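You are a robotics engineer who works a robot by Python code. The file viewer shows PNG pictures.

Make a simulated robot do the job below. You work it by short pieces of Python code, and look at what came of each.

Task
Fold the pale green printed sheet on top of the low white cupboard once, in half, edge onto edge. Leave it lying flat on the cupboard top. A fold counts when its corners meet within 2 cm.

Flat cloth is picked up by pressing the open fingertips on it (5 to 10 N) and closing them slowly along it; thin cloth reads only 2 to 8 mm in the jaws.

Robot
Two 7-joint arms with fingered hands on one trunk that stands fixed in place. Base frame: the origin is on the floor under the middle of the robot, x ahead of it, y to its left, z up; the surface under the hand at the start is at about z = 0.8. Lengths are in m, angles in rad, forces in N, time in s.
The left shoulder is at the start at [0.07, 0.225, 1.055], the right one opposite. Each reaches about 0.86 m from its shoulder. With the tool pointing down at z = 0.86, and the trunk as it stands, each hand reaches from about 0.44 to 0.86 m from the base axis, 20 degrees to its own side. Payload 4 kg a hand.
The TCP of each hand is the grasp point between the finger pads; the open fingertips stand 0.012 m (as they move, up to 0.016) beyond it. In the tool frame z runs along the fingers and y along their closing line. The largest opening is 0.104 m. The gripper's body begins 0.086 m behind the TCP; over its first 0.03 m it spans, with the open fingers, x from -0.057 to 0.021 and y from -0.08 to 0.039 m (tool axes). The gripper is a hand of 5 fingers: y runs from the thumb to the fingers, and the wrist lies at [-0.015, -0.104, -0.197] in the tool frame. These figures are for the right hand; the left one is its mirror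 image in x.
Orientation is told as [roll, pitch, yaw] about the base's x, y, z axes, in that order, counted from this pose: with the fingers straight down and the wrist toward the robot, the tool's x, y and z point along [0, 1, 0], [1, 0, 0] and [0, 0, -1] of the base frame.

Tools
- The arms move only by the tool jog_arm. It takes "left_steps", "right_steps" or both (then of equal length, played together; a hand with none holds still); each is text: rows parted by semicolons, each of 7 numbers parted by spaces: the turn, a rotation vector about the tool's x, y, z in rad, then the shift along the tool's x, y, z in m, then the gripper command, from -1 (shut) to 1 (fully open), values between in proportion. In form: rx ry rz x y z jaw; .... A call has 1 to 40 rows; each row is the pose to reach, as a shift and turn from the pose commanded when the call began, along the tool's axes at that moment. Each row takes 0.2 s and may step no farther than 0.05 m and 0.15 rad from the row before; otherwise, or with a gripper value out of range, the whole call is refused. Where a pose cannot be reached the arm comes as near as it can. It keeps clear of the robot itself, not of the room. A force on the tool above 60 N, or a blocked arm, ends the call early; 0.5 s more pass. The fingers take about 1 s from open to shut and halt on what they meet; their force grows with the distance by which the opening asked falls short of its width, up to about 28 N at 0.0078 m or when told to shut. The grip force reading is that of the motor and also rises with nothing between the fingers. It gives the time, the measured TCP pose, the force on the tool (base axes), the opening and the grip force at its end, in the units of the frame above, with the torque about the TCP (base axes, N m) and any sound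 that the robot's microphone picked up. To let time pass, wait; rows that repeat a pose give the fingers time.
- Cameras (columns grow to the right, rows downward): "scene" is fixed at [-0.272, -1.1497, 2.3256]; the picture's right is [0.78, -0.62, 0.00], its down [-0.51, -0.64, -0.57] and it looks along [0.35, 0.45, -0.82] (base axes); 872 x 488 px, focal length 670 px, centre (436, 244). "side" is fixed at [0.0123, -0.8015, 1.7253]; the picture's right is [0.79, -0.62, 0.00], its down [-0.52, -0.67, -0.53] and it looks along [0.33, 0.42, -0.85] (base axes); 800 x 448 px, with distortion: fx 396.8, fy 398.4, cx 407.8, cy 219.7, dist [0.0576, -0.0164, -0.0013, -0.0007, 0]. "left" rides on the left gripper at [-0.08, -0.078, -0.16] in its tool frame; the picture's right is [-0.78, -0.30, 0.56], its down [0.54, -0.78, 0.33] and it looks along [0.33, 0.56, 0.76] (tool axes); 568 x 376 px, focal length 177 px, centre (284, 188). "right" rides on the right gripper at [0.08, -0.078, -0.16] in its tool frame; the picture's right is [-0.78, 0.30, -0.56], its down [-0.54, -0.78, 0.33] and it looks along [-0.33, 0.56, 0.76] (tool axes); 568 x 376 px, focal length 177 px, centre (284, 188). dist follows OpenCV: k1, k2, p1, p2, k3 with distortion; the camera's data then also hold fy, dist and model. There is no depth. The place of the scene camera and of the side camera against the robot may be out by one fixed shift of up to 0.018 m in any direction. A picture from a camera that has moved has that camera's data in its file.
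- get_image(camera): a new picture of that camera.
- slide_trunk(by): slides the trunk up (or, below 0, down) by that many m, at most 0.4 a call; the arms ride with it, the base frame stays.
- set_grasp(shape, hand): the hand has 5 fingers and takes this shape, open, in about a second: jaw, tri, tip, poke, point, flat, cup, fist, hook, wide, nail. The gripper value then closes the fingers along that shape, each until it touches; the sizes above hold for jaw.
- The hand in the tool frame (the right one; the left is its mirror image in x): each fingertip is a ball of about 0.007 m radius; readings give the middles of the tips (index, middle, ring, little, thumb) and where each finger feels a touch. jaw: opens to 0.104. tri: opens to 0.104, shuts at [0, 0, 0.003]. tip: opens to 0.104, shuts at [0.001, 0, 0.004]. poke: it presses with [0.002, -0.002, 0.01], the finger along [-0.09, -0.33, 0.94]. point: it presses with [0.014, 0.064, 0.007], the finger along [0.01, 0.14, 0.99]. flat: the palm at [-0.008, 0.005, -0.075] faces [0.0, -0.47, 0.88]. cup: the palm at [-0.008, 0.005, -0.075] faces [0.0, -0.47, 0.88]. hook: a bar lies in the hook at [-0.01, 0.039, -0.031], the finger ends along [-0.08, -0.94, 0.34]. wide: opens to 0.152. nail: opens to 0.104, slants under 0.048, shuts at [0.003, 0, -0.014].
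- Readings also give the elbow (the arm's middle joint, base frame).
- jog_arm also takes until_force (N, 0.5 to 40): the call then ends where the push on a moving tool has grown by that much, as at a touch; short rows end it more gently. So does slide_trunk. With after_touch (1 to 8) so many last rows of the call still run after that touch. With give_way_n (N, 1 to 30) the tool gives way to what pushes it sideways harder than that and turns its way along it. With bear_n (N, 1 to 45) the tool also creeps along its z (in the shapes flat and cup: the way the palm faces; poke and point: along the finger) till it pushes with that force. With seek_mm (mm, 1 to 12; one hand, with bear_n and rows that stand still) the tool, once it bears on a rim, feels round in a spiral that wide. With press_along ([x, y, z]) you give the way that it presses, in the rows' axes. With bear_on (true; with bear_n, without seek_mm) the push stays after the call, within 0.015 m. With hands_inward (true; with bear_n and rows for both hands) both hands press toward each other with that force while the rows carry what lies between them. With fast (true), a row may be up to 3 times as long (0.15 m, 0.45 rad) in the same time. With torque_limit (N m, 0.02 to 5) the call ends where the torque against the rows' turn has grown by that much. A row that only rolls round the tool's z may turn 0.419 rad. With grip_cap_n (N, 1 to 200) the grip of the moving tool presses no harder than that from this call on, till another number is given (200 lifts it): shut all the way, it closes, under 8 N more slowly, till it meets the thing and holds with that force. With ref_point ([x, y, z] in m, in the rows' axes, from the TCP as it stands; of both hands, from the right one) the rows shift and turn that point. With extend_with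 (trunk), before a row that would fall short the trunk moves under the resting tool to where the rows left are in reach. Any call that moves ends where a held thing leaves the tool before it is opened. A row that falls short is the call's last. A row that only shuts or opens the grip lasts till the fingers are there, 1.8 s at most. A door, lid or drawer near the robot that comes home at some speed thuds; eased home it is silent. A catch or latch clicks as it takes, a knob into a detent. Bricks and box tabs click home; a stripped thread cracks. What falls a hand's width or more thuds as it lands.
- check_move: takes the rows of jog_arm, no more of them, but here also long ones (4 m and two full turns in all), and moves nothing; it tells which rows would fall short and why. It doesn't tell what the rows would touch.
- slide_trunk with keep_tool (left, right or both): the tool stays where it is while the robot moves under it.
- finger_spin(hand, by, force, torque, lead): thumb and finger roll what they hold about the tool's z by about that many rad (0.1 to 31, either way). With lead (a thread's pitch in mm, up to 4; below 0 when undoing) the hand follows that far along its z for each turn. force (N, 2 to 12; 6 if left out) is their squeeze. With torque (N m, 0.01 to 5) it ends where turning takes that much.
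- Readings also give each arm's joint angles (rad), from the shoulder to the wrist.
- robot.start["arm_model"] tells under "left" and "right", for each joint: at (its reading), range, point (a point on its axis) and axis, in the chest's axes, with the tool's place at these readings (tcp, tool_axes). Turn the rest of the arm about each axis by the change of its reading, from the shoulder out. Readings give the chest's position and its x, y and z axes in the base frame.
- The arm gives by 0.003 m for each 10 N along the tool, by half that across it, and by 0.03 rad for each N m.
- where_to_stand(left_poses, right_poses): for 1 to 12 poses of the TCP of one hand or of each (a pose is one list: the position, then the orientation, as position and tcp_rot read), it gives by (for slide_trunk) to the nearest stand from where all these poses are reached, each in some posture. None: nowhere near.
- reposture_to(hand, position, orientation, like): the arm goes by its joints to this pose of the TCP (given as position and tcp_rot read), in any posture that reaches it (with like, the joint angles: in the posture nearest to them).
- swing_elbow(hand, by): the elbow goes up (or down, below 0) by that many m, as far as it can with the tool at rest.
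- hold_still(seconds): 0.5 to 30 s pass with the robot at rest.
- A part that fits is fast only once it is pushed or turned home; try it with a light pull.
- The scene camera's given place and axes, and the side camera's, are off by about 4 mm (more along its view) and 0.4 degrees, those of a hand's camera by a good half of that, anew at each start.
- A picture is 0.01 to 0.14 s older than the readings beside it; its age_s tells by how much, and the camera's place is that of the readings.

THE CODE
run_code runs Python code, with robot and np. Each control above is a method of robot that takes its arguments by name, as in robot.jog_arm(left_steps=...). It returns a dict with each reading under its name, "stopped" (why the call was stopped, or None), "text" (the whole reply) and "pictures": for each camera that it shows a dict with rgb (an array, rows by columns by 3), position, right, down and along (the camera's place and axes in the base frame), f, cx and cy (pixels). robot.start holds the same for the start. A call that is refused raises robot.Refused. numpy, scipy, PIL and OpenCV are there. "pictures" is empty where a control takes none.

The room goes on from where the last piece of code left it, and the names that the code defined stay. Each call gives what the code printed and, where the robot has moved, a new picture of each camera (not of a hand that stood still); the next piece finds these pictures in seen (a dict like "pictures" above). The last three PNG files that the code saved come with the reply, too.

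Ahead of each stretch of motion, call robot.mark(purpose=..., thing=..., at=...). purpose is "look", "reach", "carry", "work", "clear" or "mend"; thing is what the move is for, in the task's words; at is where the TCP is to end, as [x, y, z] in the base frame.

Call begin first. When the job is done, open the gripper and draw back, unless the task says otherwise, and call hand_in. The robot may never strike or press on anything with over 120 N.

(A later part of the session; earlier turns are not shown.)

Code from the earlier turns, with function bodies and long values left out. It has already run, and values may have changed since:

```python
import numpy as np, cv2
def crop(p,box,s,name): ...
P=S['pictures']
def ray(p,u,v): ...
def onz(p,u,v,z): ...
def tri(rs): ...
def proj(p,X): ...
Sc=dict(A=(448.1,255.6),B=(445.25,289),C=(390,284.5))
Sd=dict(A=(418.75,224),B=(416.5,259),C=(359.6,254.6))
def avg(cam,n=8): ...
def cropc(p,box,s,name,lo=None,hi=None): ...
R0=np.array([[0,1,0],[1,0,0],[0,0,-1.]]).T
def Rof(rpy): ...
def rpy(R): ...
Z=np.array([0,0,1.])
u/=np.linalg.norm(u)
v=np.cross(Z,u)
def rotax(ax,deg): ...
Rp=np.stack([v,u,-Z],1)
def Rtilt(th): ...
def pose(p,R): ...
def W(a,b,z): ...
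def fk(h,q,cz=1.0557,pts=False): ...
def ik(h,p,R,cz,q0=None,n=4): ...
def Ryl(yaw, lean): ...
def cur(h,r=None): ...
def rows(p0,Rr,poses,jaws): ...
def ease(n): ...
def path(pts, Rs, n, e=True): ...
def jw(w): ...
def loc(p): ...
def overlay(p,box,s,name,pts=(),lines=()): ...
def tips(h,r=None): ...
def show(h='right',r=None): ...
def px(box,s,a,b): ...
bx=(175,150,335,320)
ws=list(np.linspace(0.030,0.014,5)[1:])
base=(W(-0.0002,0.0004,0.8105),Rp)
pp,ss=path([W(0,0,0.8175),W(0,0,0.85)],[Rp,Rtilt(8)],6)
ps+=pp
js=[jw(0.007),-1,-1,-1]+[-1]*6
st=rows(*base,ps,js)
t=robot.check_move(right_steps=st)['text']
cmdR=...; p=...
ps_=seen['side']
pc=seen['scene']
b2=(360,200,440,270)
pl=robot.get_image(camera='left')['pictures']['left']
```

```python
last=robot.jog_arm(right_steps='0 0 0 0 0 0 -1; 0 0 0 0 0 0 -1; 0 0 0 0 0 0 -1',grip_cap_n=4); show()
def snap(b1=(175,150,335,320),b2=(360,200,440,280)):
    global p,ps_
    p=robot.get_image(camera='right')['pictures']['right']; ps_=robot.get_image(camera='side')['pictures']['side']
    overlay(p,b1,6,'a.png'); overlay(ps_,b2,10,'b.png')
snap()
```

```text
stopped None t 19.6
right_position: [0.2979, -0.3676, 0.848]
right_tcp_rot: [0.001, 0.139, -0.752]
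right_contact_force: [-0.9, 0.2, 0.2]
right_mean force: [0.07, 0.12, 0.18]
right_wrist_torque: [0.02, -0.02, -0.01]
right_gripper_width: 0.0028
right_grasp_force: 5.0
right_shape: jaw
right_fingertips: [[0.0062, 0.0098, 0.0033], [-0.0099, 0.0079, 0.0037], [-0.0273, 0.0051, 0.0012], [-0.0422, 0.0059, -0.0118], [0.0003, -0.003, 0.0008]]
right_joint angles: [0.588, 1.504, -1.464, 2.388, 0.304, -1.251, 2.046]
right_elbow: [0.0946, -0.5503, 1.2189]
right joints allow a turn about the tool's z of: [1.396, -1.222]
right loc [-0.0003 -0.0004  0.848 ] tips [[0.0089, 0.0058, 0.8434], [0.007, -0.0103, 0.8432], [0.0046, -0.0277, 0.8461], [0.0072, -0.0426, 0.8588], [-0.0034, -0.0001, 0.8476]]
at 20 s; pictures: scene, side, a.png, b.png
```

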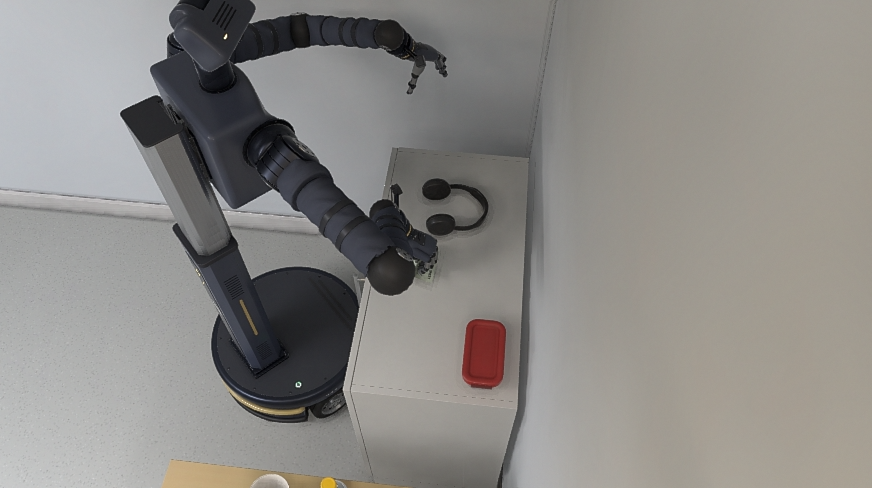

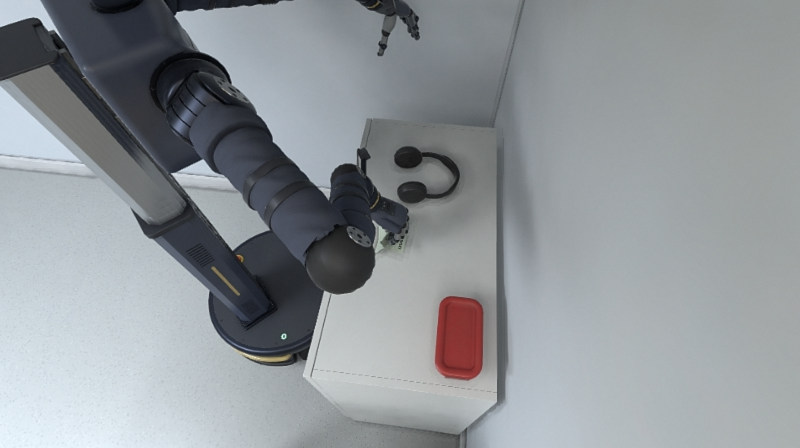

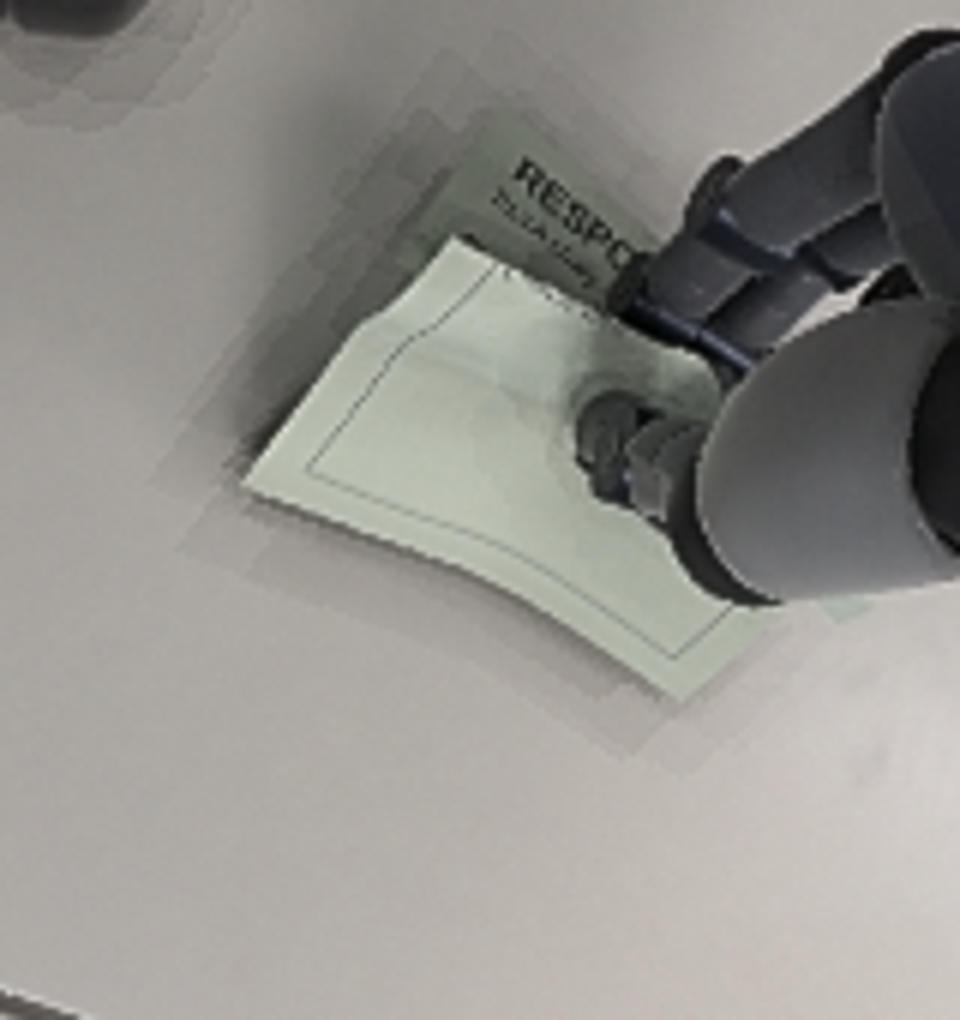

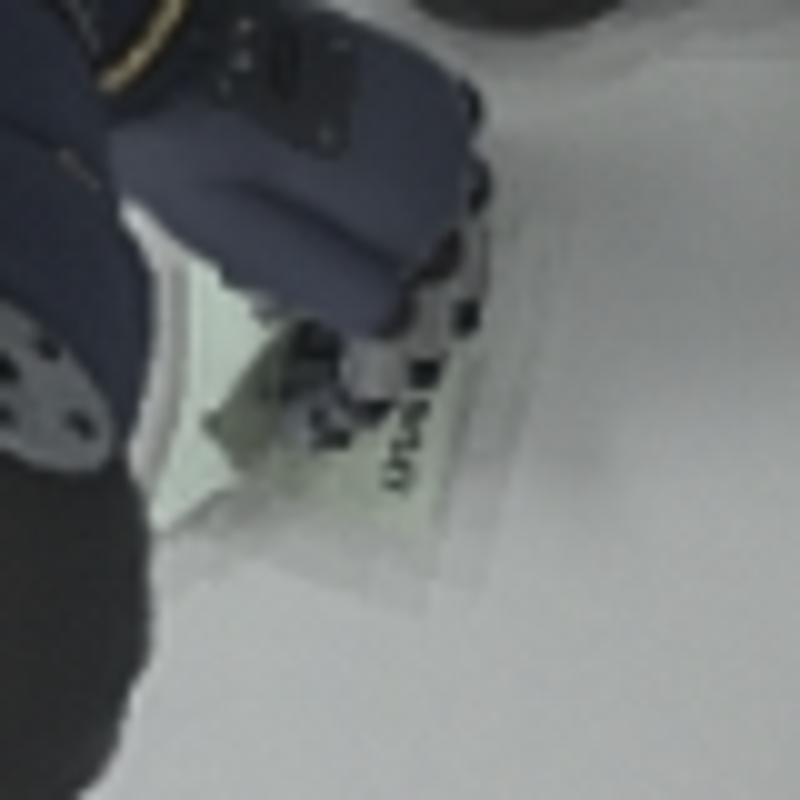

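```python
def onv(p,uv,vv):
    o,d=ray(p,*uv); t=(vv-loc(o)[1])/(d@v); return loc(o+t*d)
for n,q in dict(ridge=(450,237),k1=(395,305),k2=(358,322),D=(243,483),far1=(400,250),A=(497,110)).items():
    print(n,[onv(p,px(bx,6,*q),vv) for vv in (0.048,0.052)])
cropc(p,(205,160,305,275),9,'a.png',40,200)
```

```text
ridge [array([0.0041, 0.048 , 0.8623]), array([-0.0037,  0.052 ,  0.8823])]
k1 [array([-0.0063,  0.048 ,  0.8503]), array([-0.0127,  0.052 ,  0.8718])]
k2 [array([-0.0055,  0.048 ,  0.8273]), array([-0.0121,  0.052 ,  0.8517])]
D [array([-0.0366,  0.048 ,  0.8067]), array([-0.0392,  0.052 ,  0.8338])]
far1 [array([0.0103, 0.048 , 0.8274]), array([0.0017, 0.052 , 0.8518])]
A [array([0.0383, 0.048 , 0.8426]), array([0.0261, 0.052 , 0.8651])]
at 20 s; pictures: a.png
```

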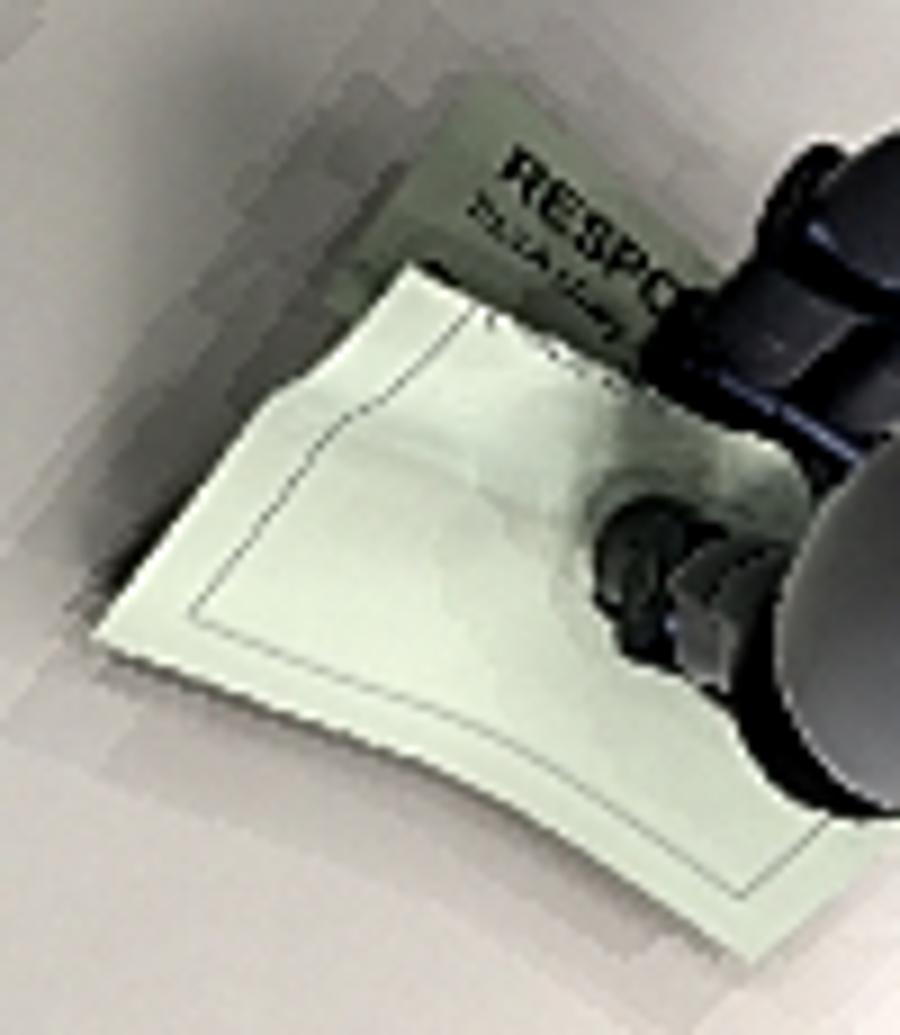

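```python
j=jw(0.0065)
last=robot.jog_arm(right_steps='; '.join(['0 0 0 0 0 0 %.4f'%j]*3)); show(); snap()
```

```text
stopped None t 20.4
right_position: [0.2979, -0.3677, 0.8479]
right_tcp_rot: [0.001, 0.139, -0.752]
right_contact_force: [-0.9, 0.6, 0.4]
right_mean force: [-0.09, -0.2, -0.17]
right_wrist_torque: [-0.03, 0.0, -0.02]
right_gripper_width: 0.0069
right_grasp_force: 0.0
right_shape: jaw
right_fingertips: [[0.0062, 0.0098, 0.0033], [-0.0108, 0.0101, 0.004], [-0.0271, 0.0103, -0.0001], [-0.0424, 0.0128, -0.012], [0.0005, -0.0114, 0.0029]]
right_joint angles: [0.588, 1.504, -1.464, 2.388, 0.304, -1.251, 2.046]
right_elbow: [0.0946, -0.5503, 1.2189]
right joints allow a turn about the tool's z of: [1.396, -1.222]
right loc [-0.0003 -0.0004  0.8479] tips [[0.009, 0.0058, 0.8433], [0.0092, -0.0112, 0.8425], [0.01, -0.0275, 0.8465], [0.0141, -0.0428, 0.858], [-0.012, 0.0, 0.8466]]
at 20 s; pictures: scene, right, side, a.png, b.png
```

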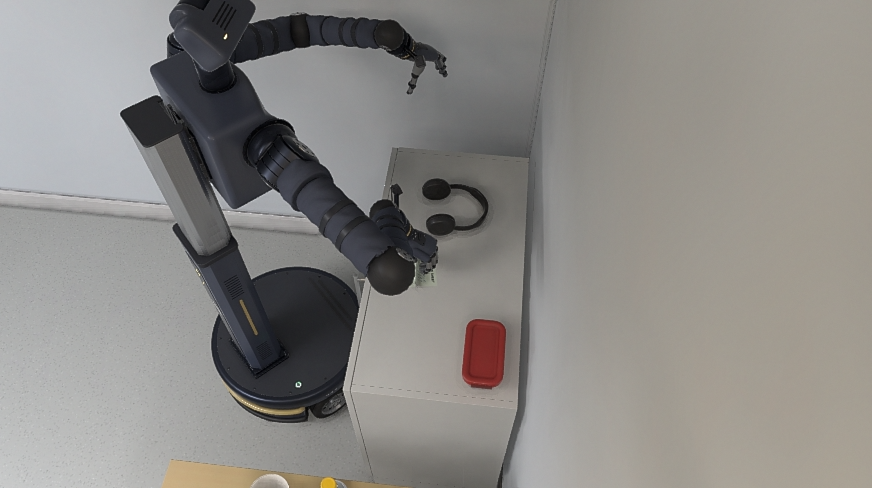

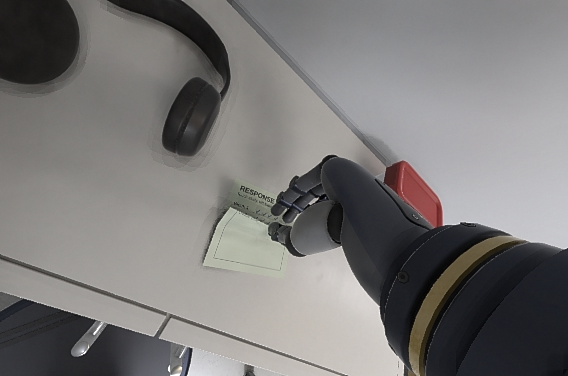

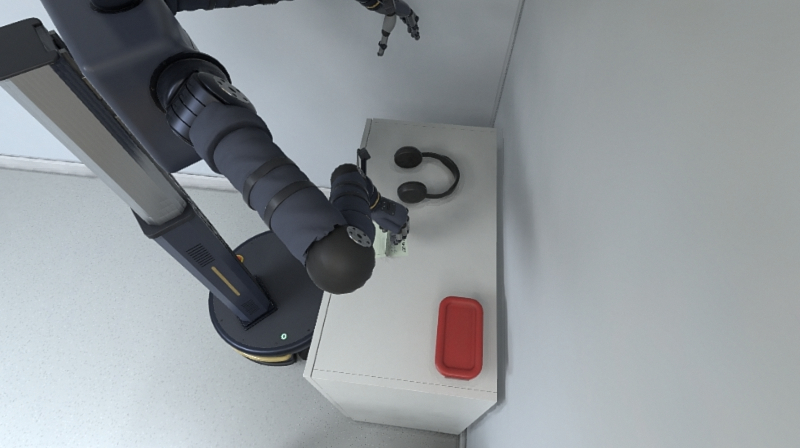

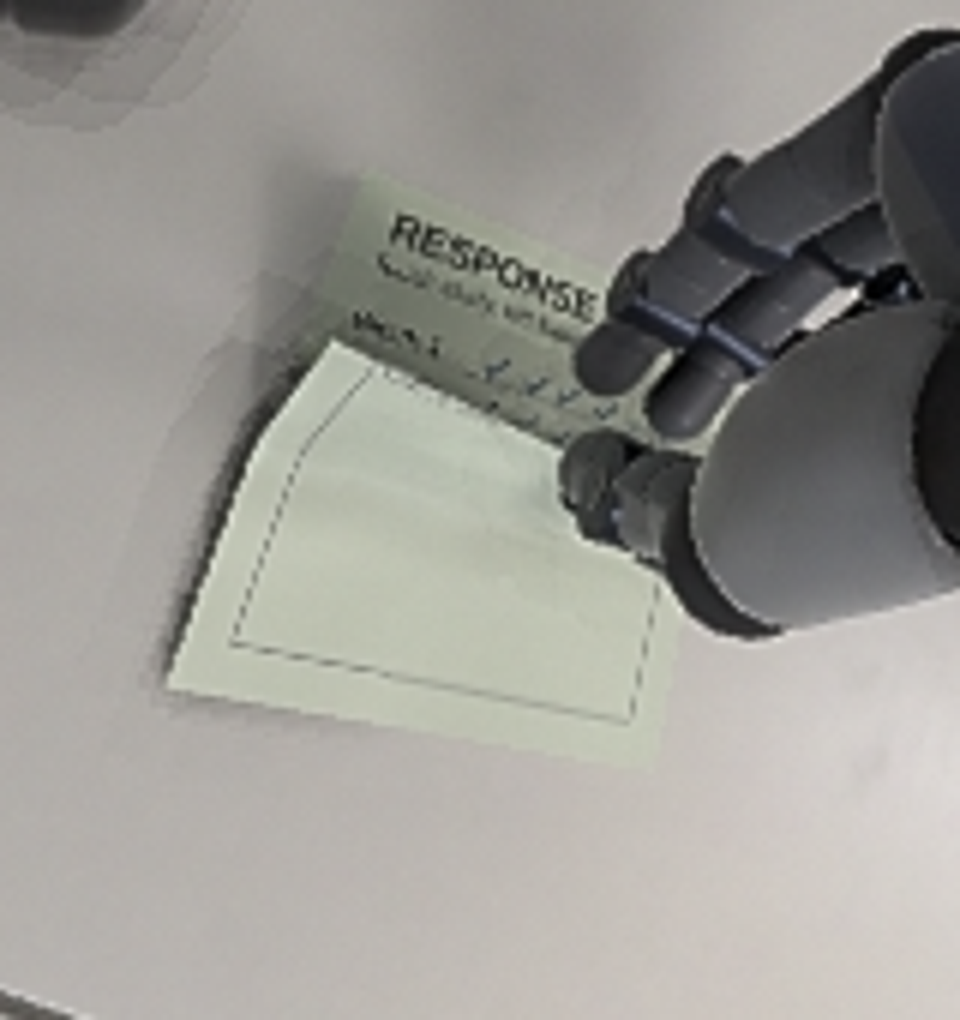

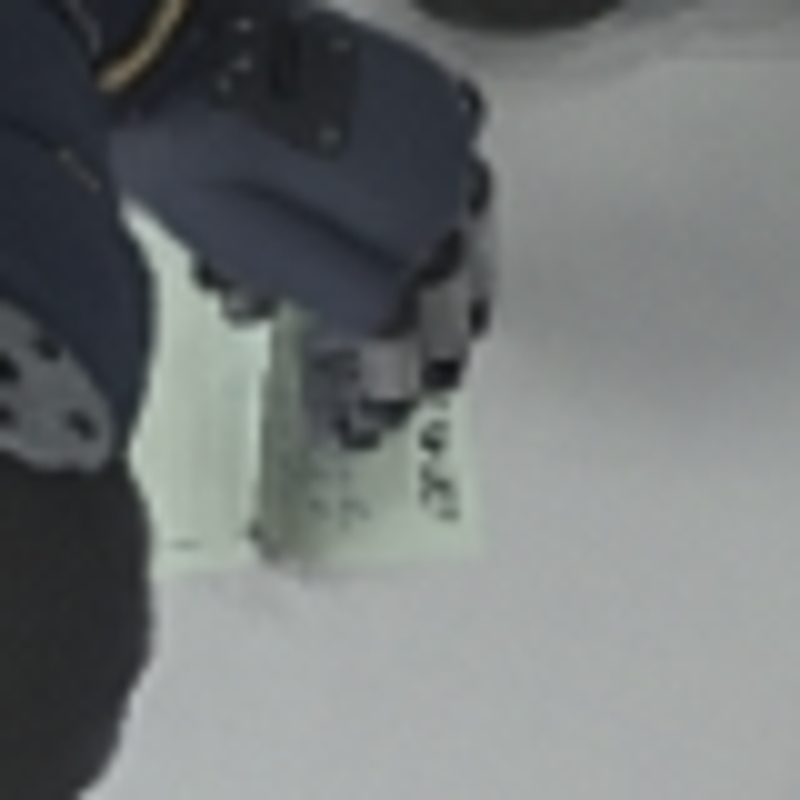

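```python
snap()
b2=(360,200,440,280)
for n,q in dict(ridge=(335,340),k1=(258,437),D=(167,688),far2=(305,282),A=(365,172)).items():
    print(n,[onv(p,px(bx,6,*q),vv) for vv in (0.048,0.052,0.056)], loc(onz(p,*px(bx,6,*q),0.801)))
print('C',loc(onz(p,*px(bx,6,652,772),0.801)))
for n,q in dict(B=(482,555),ridge=(258,535),foot=(290,575)).items():
    print(n,[onv(ps_,px(b2,10,*q),vv) for vv in (-0.046,-0.052,-0.058)], loc(onz(ps_,*px(b2,10,*q),0.801)))
cropc(p,(195,170,295,285),9,'a.png',40,200)
overlay(robot.get_image(camera='scene')['pictures']['scene'],(390,230,460,300),12,'c.png')
```

```text
ridge [array([-0.0072,  0.048 ,  0.8148]), array([-0.0136,  0.052 ,  0.8408]), array([-0.0199,  0.056 ,  0.8668])] [-0.0039  0.0459  0.801 ]
k1 [array([-0.0262,  0.048 ,  0.7927]), array([-0.0301,  0.052 ,  0.8215]), array([-0.034 ,  0.056 ,  0.8504])] [-0.0274  0.0492  0.801 ]
D [array([-0.0688,  0.048 ,  0.8435]), array([-0.0672,  0.052 ,  0.8658]), array([-0.0656,  0.056 ,  0.8882])] [-0.0717  0.0404  0.801 ]
far2 [array([0.0274, 0.048 , 0.7138]), array([0.0166, 0.052 , 0.7528]), array([0.0059, 0.056 , 0.7917])] [0.0033 0.057  0.801 ]
A [array([0.0739, 0.048 , 0.6927]), array([0.0572, 0.052 , 0.7344]), array([0.0404, 0.056 , 0.776 ])] [0.0304 0.0584 0.801 ]
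C [-0.0509 -0.0595  0.801 ]
B [array([ 0.0476, -0.046 ,  0.8085]), array([ 0.0481, -0.052 ,  0.8203]), array([ 0.0486, -0.058 ,  0.8321])] [ 0.0472 -0.0422  0.801 ]
ridge [array([-0.0106, -0.046 ,  0.8097]), array([-0.0093, -0.052 ,  0.8215]), array([-0.0081, -0.058 ,  0.8333])] [-0.0115 -0.0416  0.801 ]
foot [array([-0.0031, -0.046 ,  0.7882]), array([-0.002 , -0.052 ,  0.8003]), array([-0.0008, -0.058 ,  0.8123])] [-0.0019 -0.0524  0.801 ]
at 21 s; pictures: b.png, a.png, c.png
```

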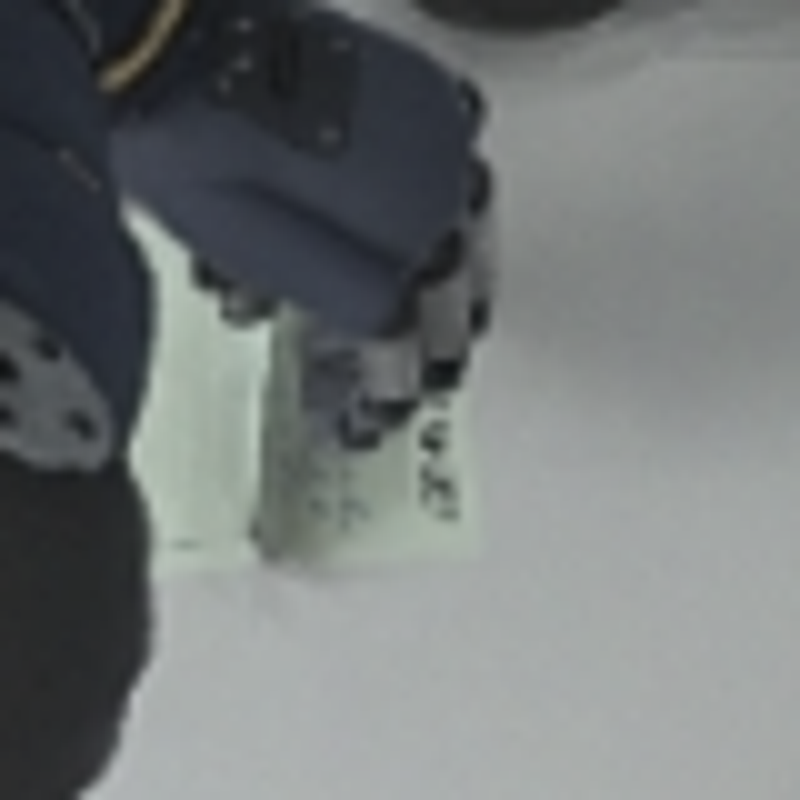

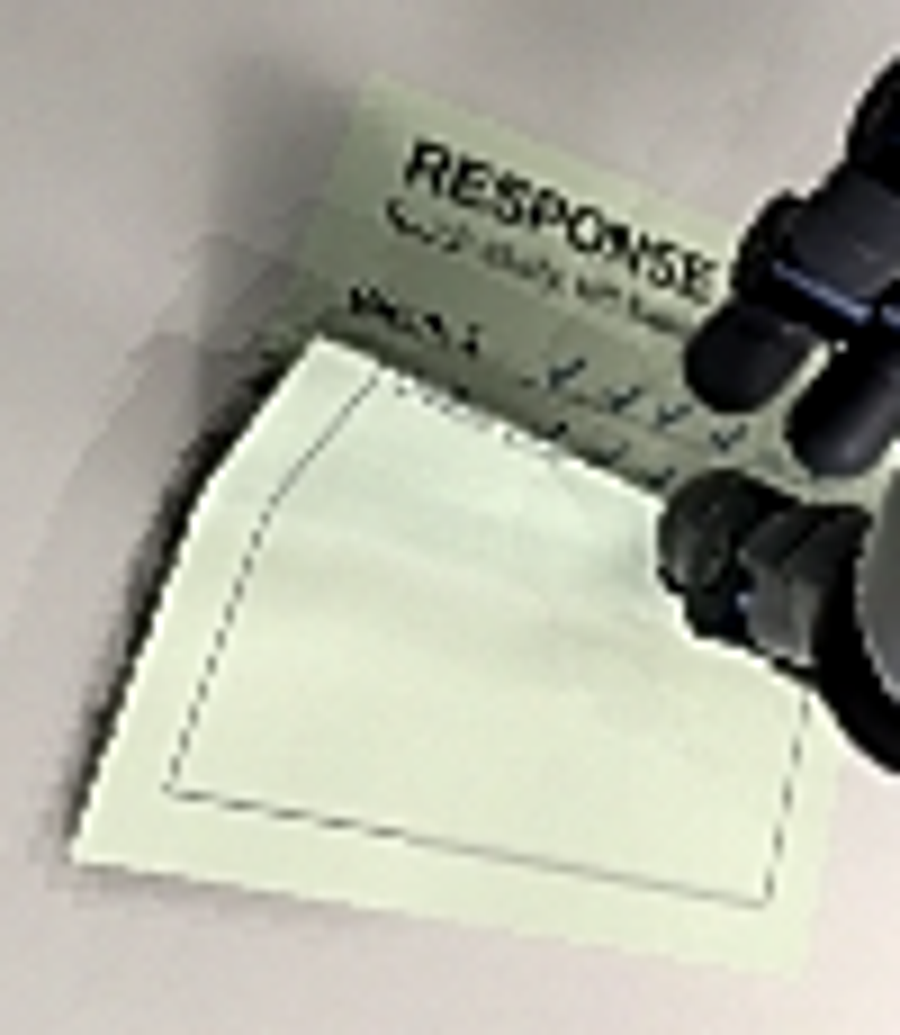

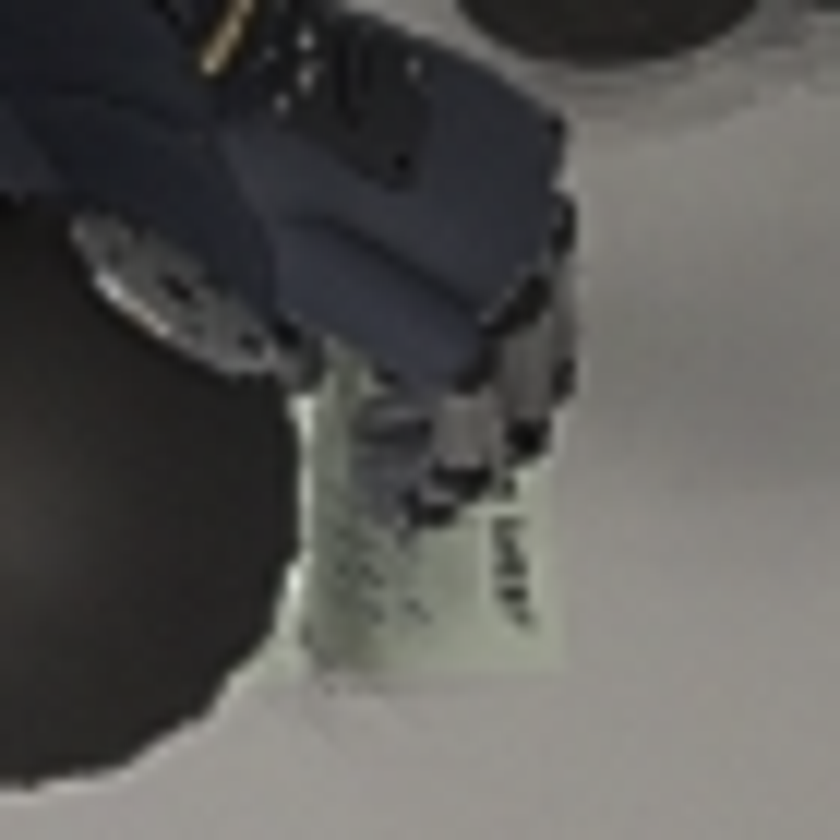

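```python
for z in (0.825,0.83,0.835):
    a=loc(onz(p,*px(bx,6,335,340),z)); b=loc(onz(p,*px(bx,6,565,448),z)); c=loc(onz(p,*px(bx,6,660,497*0+490),z))
    print(z,a,b,np.degrees(np.arctan2(b[0]-a[0],a[1]-b[1])))
    print('   side',loc(onz(ps_,*px(b2,10,258,535),z)),loc(onz(ps_,*px(b2,10,272,340),z)))
```

```text
0.825 [-0.0097  0.0496  0.825 ] [-0.0057  0.0001  0.825 ] 4.661628291377348
   side [-0.009  -0.0538  0.825 ] [-0.0121  0.0032  0.825 ]
0.83 [-0.0109  0.0503  0.83  ] [-0.007   0.0021  0.83  ] 4.661628291377323
   side [-0.0084 -0.0563  0.83  ] [-0.0115  0.0004  0.83  ]
0.835 [-0.0121  0.0511  0.835 ] [-0.0083  0.0042  0.835 ] 4.661628291377328
   side [-0.0079 -0.0589  0.835 ] [-0.011  -0.0025  0.835 ]
at 21 s; pictures: none, as the robot has not moved
```

```python
robot.mark(purpose='mend',thing='pale green printed sheet: pinch its ridge again',at=[float(x) for x in W(-0.007,0,0.824)])
last=robot.set_grasp(shape='tip',hand='right'); show()
Rp2=rotax(Z,4.5)@Rp
ps,ss=path([cmdR[0],W(-0.007,-0.001,0.838),W(-0.007,-0.001,0.8255)],[cmdR[1],Rp2],6)
js=1+(jw(0.034)-1)*ss
last=robot.jog_arm(right_steps=rows(*cmdR,ps,js)); cmdR=ps[-1]; show(); snap()
```

```text
stopped None t 21.5
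right_position: [0.2979, -0.3677, 0.848]
right_tcp_rot: [0.001, 0.139, -0.752]
right_contact_force: [0.9, -0.5, -0.3]
right_wrist_torque: [0.0, 0.0, 0.01]
right_gripper_width: 0.0911
right_grasp_force: 0.0
right_shape: tip
right_fingertips: [[0.0013, 0.0577, 0.0026], [-0.0092, -0.0039, -0.0471], [-0.0251, -0.0077, -0.0532], [-0.0354, -0.0094, -0.0574], [0.0003, -0.0581, 0.0016]]
right_joint angles: [0.588, 1.504, -1.464, 2.388, 0.304, -1.253, 2.046]
right_elbow: [0.0946, -0.5503, 1.2189]
right loc [-0.0003 -0.0004  0.848 ] tips [[0.0565, 0.0009, 0.8374], [0.0024, -0.0097, 0.8952], [-0.0005, -0.0256, 0.9017], [-0.0016, -0.0359, 0.9061], [-0.058, -0.0002, 0.8545]]
stopped None t 23.2
right_position: [0.2927, -0.3649, 0.8224]
right_tcp_rot: [-0.004, -0.003, -0.671]
right_contact_force: [0.1, -0.4, 0.1]
right_wrist_torque: [-0.01, 0.02, -0.01]
right_gripper_width: 0.0387
right_grasp_force: 1.7
right_shape: tip
right_fingertips: [[0.0, 0.0258, 0.0034], [-0.0092, -0.0039, -0.0471], [-0.0256, -0.0077, -0.0552], [-0.0374, -0.0083, -0.0606], [0.0001, -0.0269, 0.0032]]
right_joint angles: [0.485, 1.421, -1.543, 2.36, -0.021, -1.326, 2.145]
right_elbow: [0.1017, -0.5464, 1.194]
right joints allow a turn about the tool's z of: [1.222, -1.222]
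right loc [-0.006  -0.002   0.8224] tips [[0.0197, 0.0002, 0.8191], [-0.0093, -0.0113, 0.8695], [-0.0117, -0.0279, 0.8777], [-0.0114, -0.0397, 0.8831], [-0.0328, -0.0041, 0.8191]]
at 23 s; pictures: scene, right, side, a.png, b.png
```

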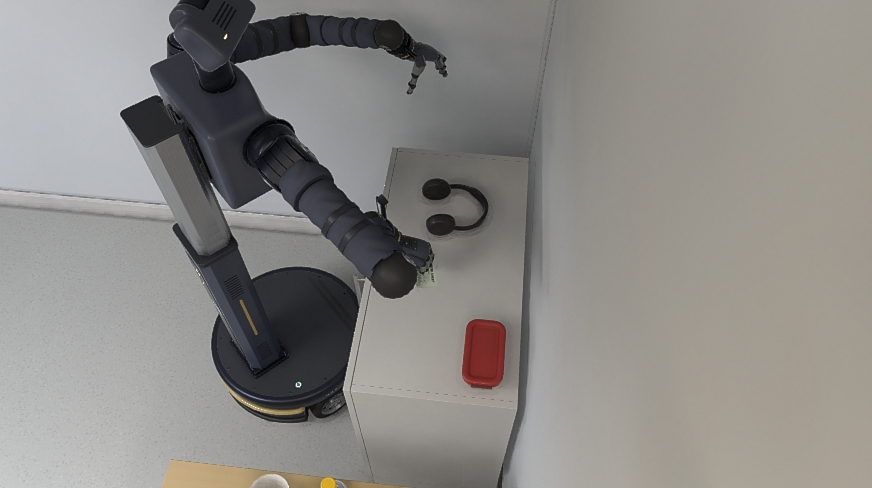

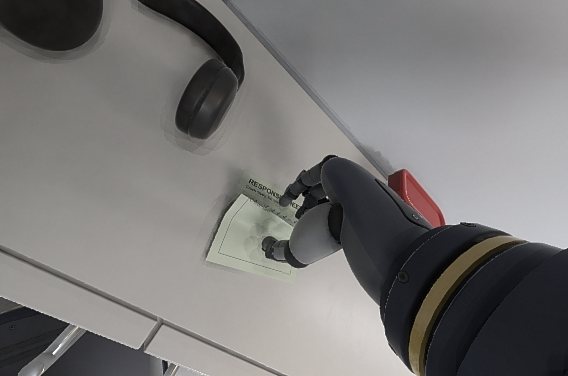

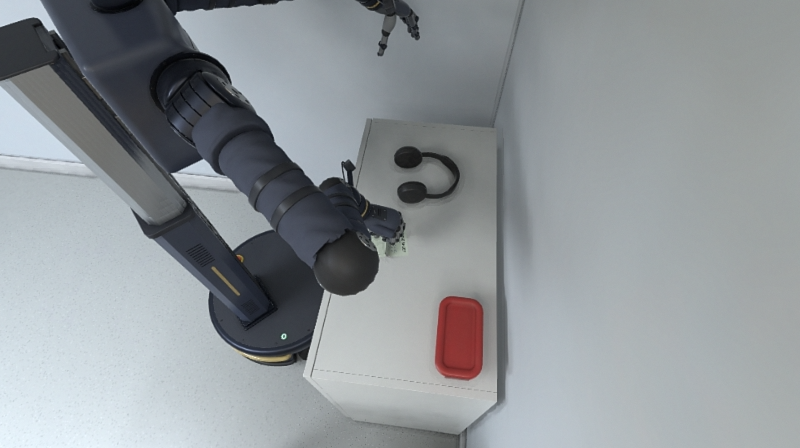

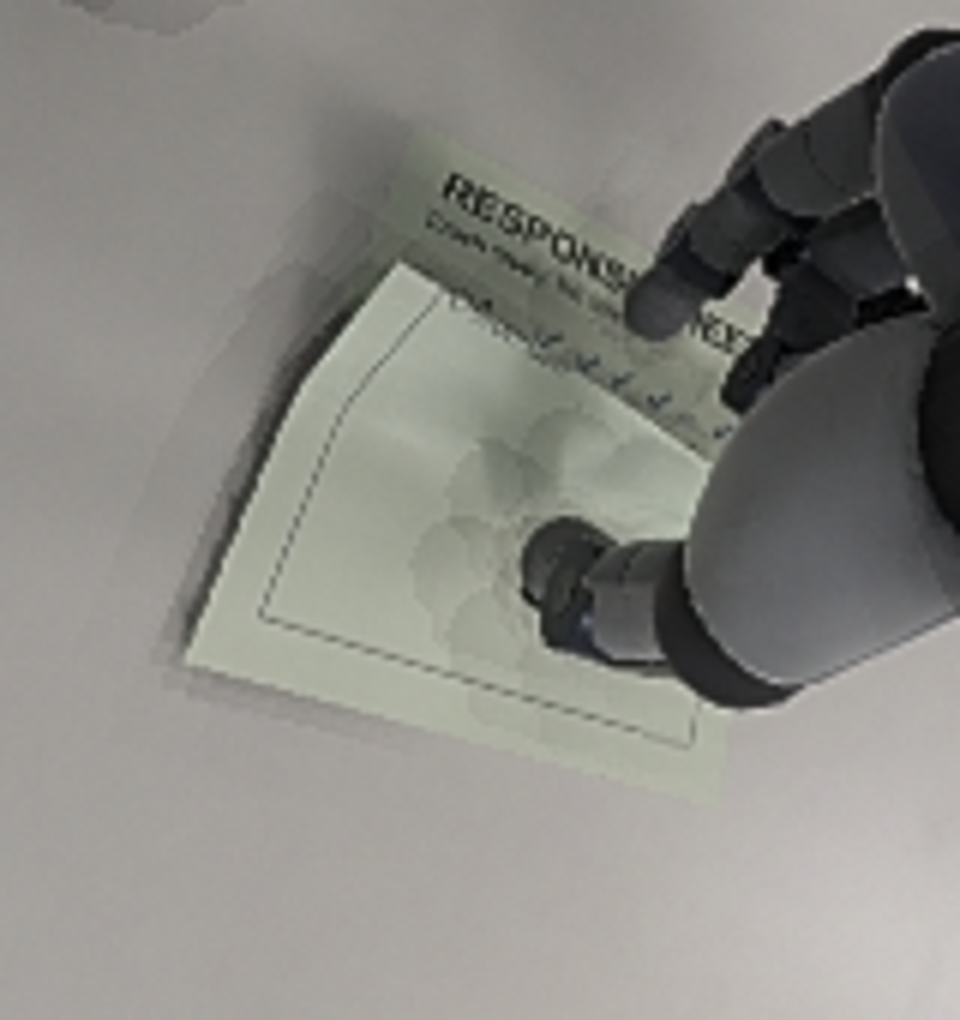

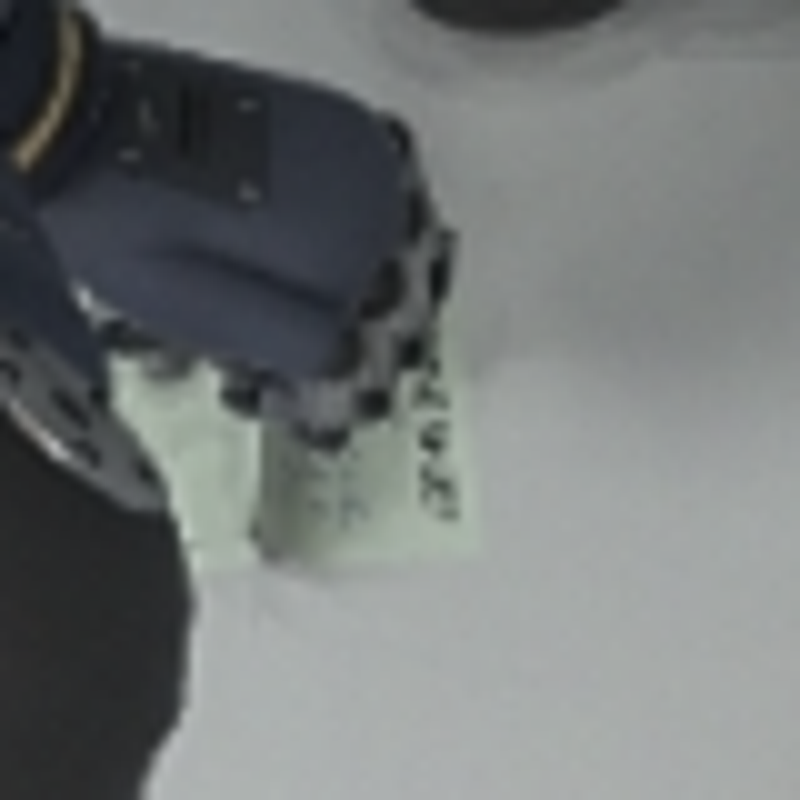

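```python
for z in (0.82,0.825,0.83,0.835,0.84):
    print(z,loc(onz(p,*px(bx,6,402,262),z)),loc(onz(p,*px(bx,6,560,365),z)),loc(onz(p,*px(bx,6,712,462),z)))
print(loc(onz(p,*px(bx,6,185,663),0.801)),loc(onz(p,*px(bx,6,185,663),0.81)),loc(onz(p,*px(bx,6,717,808),0.801)),loc(onz(p,*px(bx,6,422,130),0.801)))
```

```text
0.82 [-0.0049  0.0496  0.82  ] [-0.0032  0.0157  0.82  ] [-0.0009 -0.0207  0.82  ]
0.825 [-0.0075  0.0503  0.825 ] [-0.0058  0.0175  0.825 ] [-0.0036 -0.0179  0.825 ]
0.83 [-0.0101  0.051   0.83  ] [-0.0085  0.0193  0.83  ] [-0.0064 -0.015   0.83  ]
0.835 [-0.0127  0.0518  0.835 ] [-0.0112  0.021   0.835 ] [-0.0091 -0.0121  0.835 ]
0.84 [-0.0154  0.0525  0.84  ] [-0.0138  0.0228  0.84  ] [-0.0119 -0.0092  0.84  ]
[-0.0706  0.0408  0.801 ] [-0.0716  0.0424  0.81  ] [-0.0496 -0.0593  0.801 ] [0.0317 0.0581 0.801 ]
at 23 s; pictures: none, as the robot has not moved
```

```python
cmdR=(W(-0.006,-0.002,0.8224),Rp2)
v2=rotax(Z,4.5)@v; u2=rotax(Z,4.5)@u
def Rt2(th): return rotax(v2,th)@Rp2
ws=[0.028,0.021,0.014,0.007,0,0,0]; zs=[0.8228,0.8232,0.824,0.825,0.826,0.826,0.826]
ps=[(W(-0.007,-0.001,z),Rp2) for z in zs]
last=robot.jog_arm(right_steps=rows(*cmdR,ps,[jw(w) for w in ws]),grip_cap_n=7); cmdR=ps[-1]; show(); snap()
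```

```text
stopped None t 25.7
right_position: [0.2921, -0.3625, 0.8284]
right_tcp_rot: [-0.004, -0.003, -0.671]
right_contact_force: [0.2, 0.5, 0.3]
right_mean force: [0.08, -0.2, 0.32]
right_wrist_torque: [0.02, -0.02, 0.02]
right_gripper_width: 0.0
right_grasp_force: 4.4
right_shape: tip
right_fingertips: [[0.0019, 0.0043, 0.004], [-0.0074, -0.004, -0.0473], [-0.0256, -0.0077, -0.0552], [-0.0362, -0.0076, -0.0614], [0.0001, -0.0091, 0.0042]]
right_joint angles: [0.489, 1.426, -1.539, 2.375, -0.014, -1.333, 2.14]
right_elbow: [0.1034, -0.5475, 1.1937]
right joints allow a turn about the tool's z of: [1.222, -1.222]
right loc [-0.0081 -0.0006  0.8284] tips [[-0.0039, 0.0016, 0.8244], [-0.0116, -0.0081, 0.8757], [-0.0138, -0.0266, 0.8837], [-0.0129, -0.0371, 0.8899], [-0.0171, -0.0013, 0.8242]]
at 26 s; pictures: scene, right, side, a.png, b.png
```

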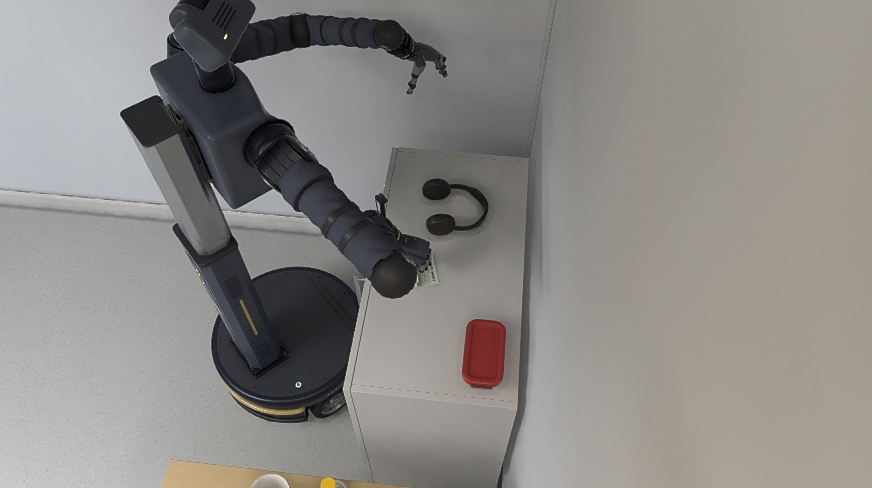

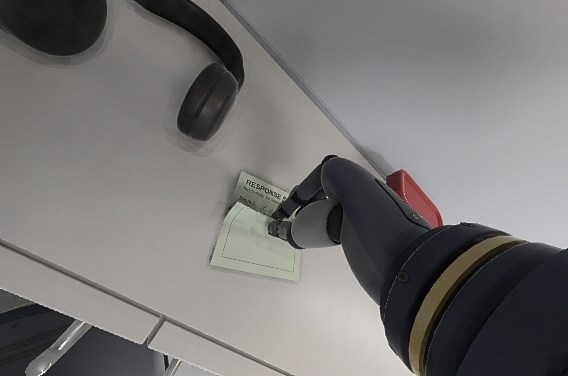

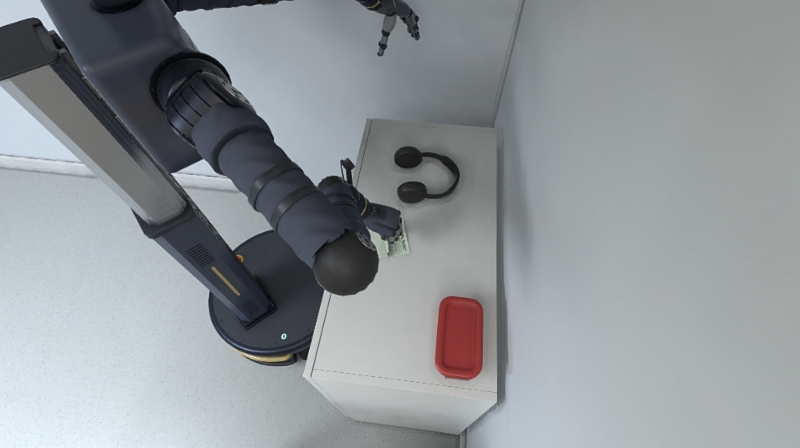

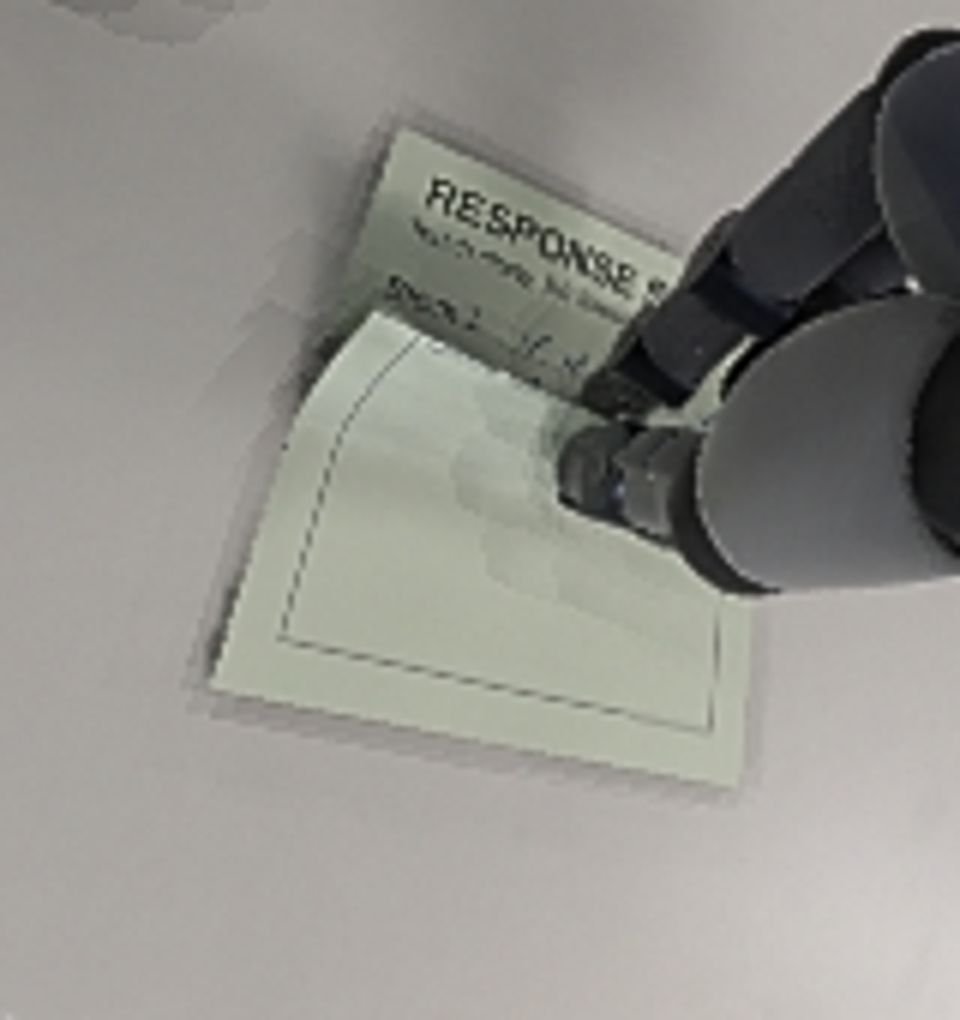

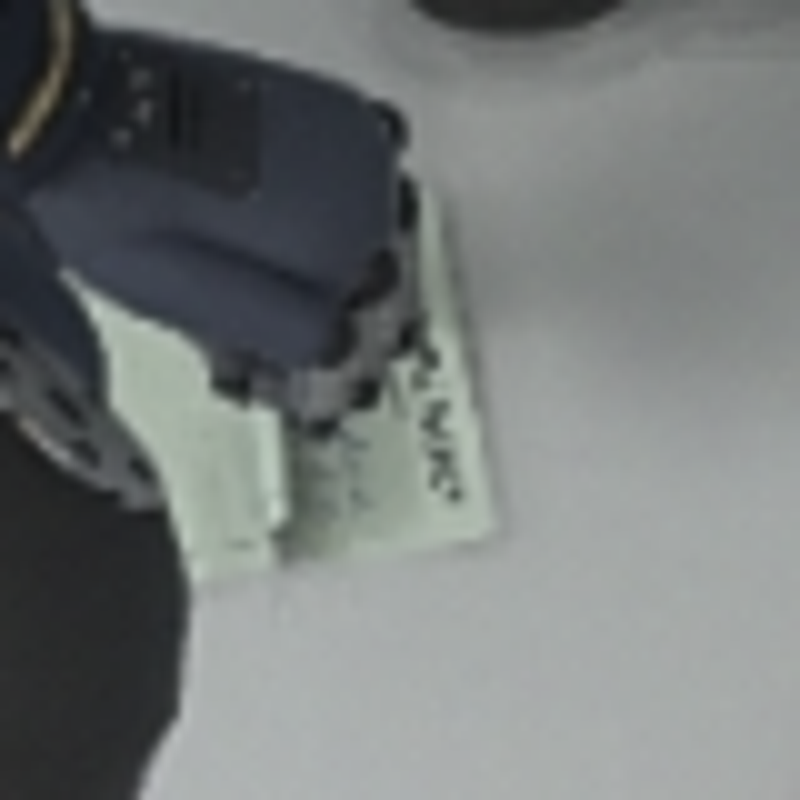

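```python
cmdR=(W(-0.0075,-0.001,0.8270),Rp2)
def RR(yaw,th):
    R=rotax(Z,yaw)@R0
    return R@rotax([1,0,0],th)
print(np.abs(RR(np.degrees(np.arctan2(u2[1],u2[0])),30)-Rt2(30)).max())
for yaw in (-39,-55,-70,-85):
    ps1,_=path([cmdR[0],W(-0.0075,0,0.86)],[Rp2,Rt2(15)],4)
    ps2,_=path([ps1[-1][0],W(-0.03,0.01,0.885),W(-0.05,0.02,0.87)],[Rt2(15),RR(yaw,70)],16)
    ps3,_=path([ps2[-1][0],W(-0.04,0.015,0.835),W(-0.005,0.01,0.82)],[RR(yaw,70),RR(yaw,60)],8)
    print(yaw,robot.check_move(right_steps=rows(*cmdR,ps1+ps2+ps3,[-1]*28))['text'])
```

```text
1.1102230246251565e-16
-39 every row is in reach
right fingertips at the last pose, as now bent (base frame): [[0.302, -0.353, 0.815], [0.327, -0.386, 0.847], [0.32, -0.403, 0.854], [0.317, -0.415, 0.858], [0.295, -0.351, 0.826]]
-55 every row is in reach
right fingertips at the last pose, as now bent (base frame): [[0.302, -0.353, 0.815], [0.317, -0.392, 0.847], [0.306, -0.406, 0.854], [0.3, -0.417, 0.858], [0.297, -0.349, 0.826]]
-70 every row is in reach
right fingertips at the last pose, as now bent (base frame): [[0.303, -0.354, 0.815], [0.307, -0.395, 0.847], [0.293, -0.406, 0.854], [0.285, -0.415, 0.858], [0.299, -0.348, 0.826]]
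-85 every row is in reach
right fingertips at the last pose, as now bent (base frame): [[0.303, -0.354, 0.815], [0.297, -0.395, 0.847], [0.28, -0.402, 0.854], [0.27, -0.408, 0.858], [0.301, -0.348, 0.826]]
at 26 s; pictures: scene, side
```

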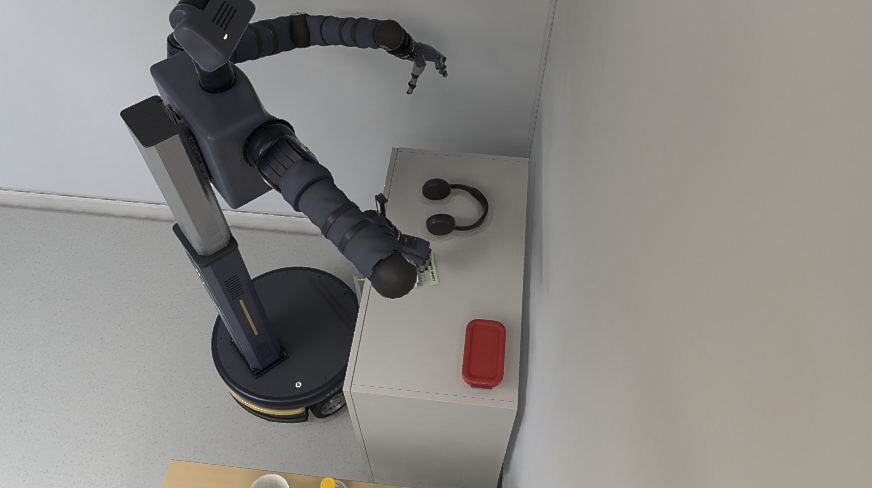

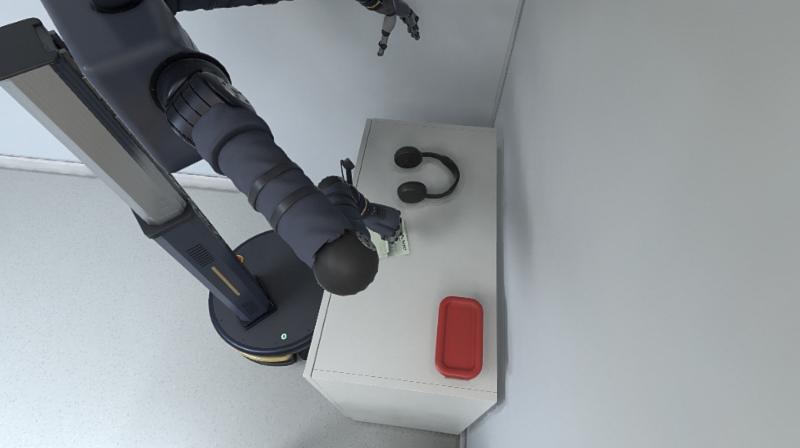

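```python
robot.mark(purpose='work',thing='pale green printed sheet: lift it by its midline',at=[float(x) for x in W(-0.0075,0,0.865)])
ps,_=path([cmdR[0],W(-0.0075,0,0.865)],[Rp2,Rt2(20)],7)
st=rows(*cmdR,ps,[-1]*7)
t=robot.check_move(right_steps=st)['text'];print(t)
if 'short' not in t:
    last=robot.jog_arm(right_steps=st); cmdR=ps[-1]; show(); snap()
```

```text
every row is in reach
right fingertips at the last pose, as now bent (base frame): [[0.296, -0.361, 0.86], [0.297, -0.375, 0.911], [0.287, -0.389, 0.919], [0.281, -0.398, 0.926], [0.285, -0.355, 0.865]]
stopped None t 27.5
right_position: [0.2921, -0.3608, 0.8654]
right_tcp_rot: [0.002, 0.345, -0.673]
right_contact_force: [-0.5, 0.3, -0.6]
right_wrist_torque: [0.02, -0.01, 0.0]
right_gripper_width: 0.0
right_grasp_force: 7.6
right_shape: tip
right_fingertips: [[0.0021, 0.0047, 0.0035], [-0.0082, -0.0035, -0.0588], [-0.0244, -0.0042, -0.065], [-0.0373, -0.0051, -0.0709], [0.0, -0.0077, 0.0043]]
right_joint angles: [0.651, 1.585, -1.381, 2.356, 0.675, -1.1, 1.751]
right_elbow: [0.0805, -0.5541, 1.2442]
right joints allow a turn about the tool's z of: [1.571, -0.698]
right loc [-0.0092  0.0006  0.8654] tips [[-0.0062, 0.003, 0.8605], [0.008, -0.0063, 0.9219], [0.0107, -0.0224, 0.9279], [0.0129, -0.0352, 0.9338], [-0.0179, -0.0001, 0.864]]
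at 28 s; pictures: scene, right, side, a.png, b.png
```

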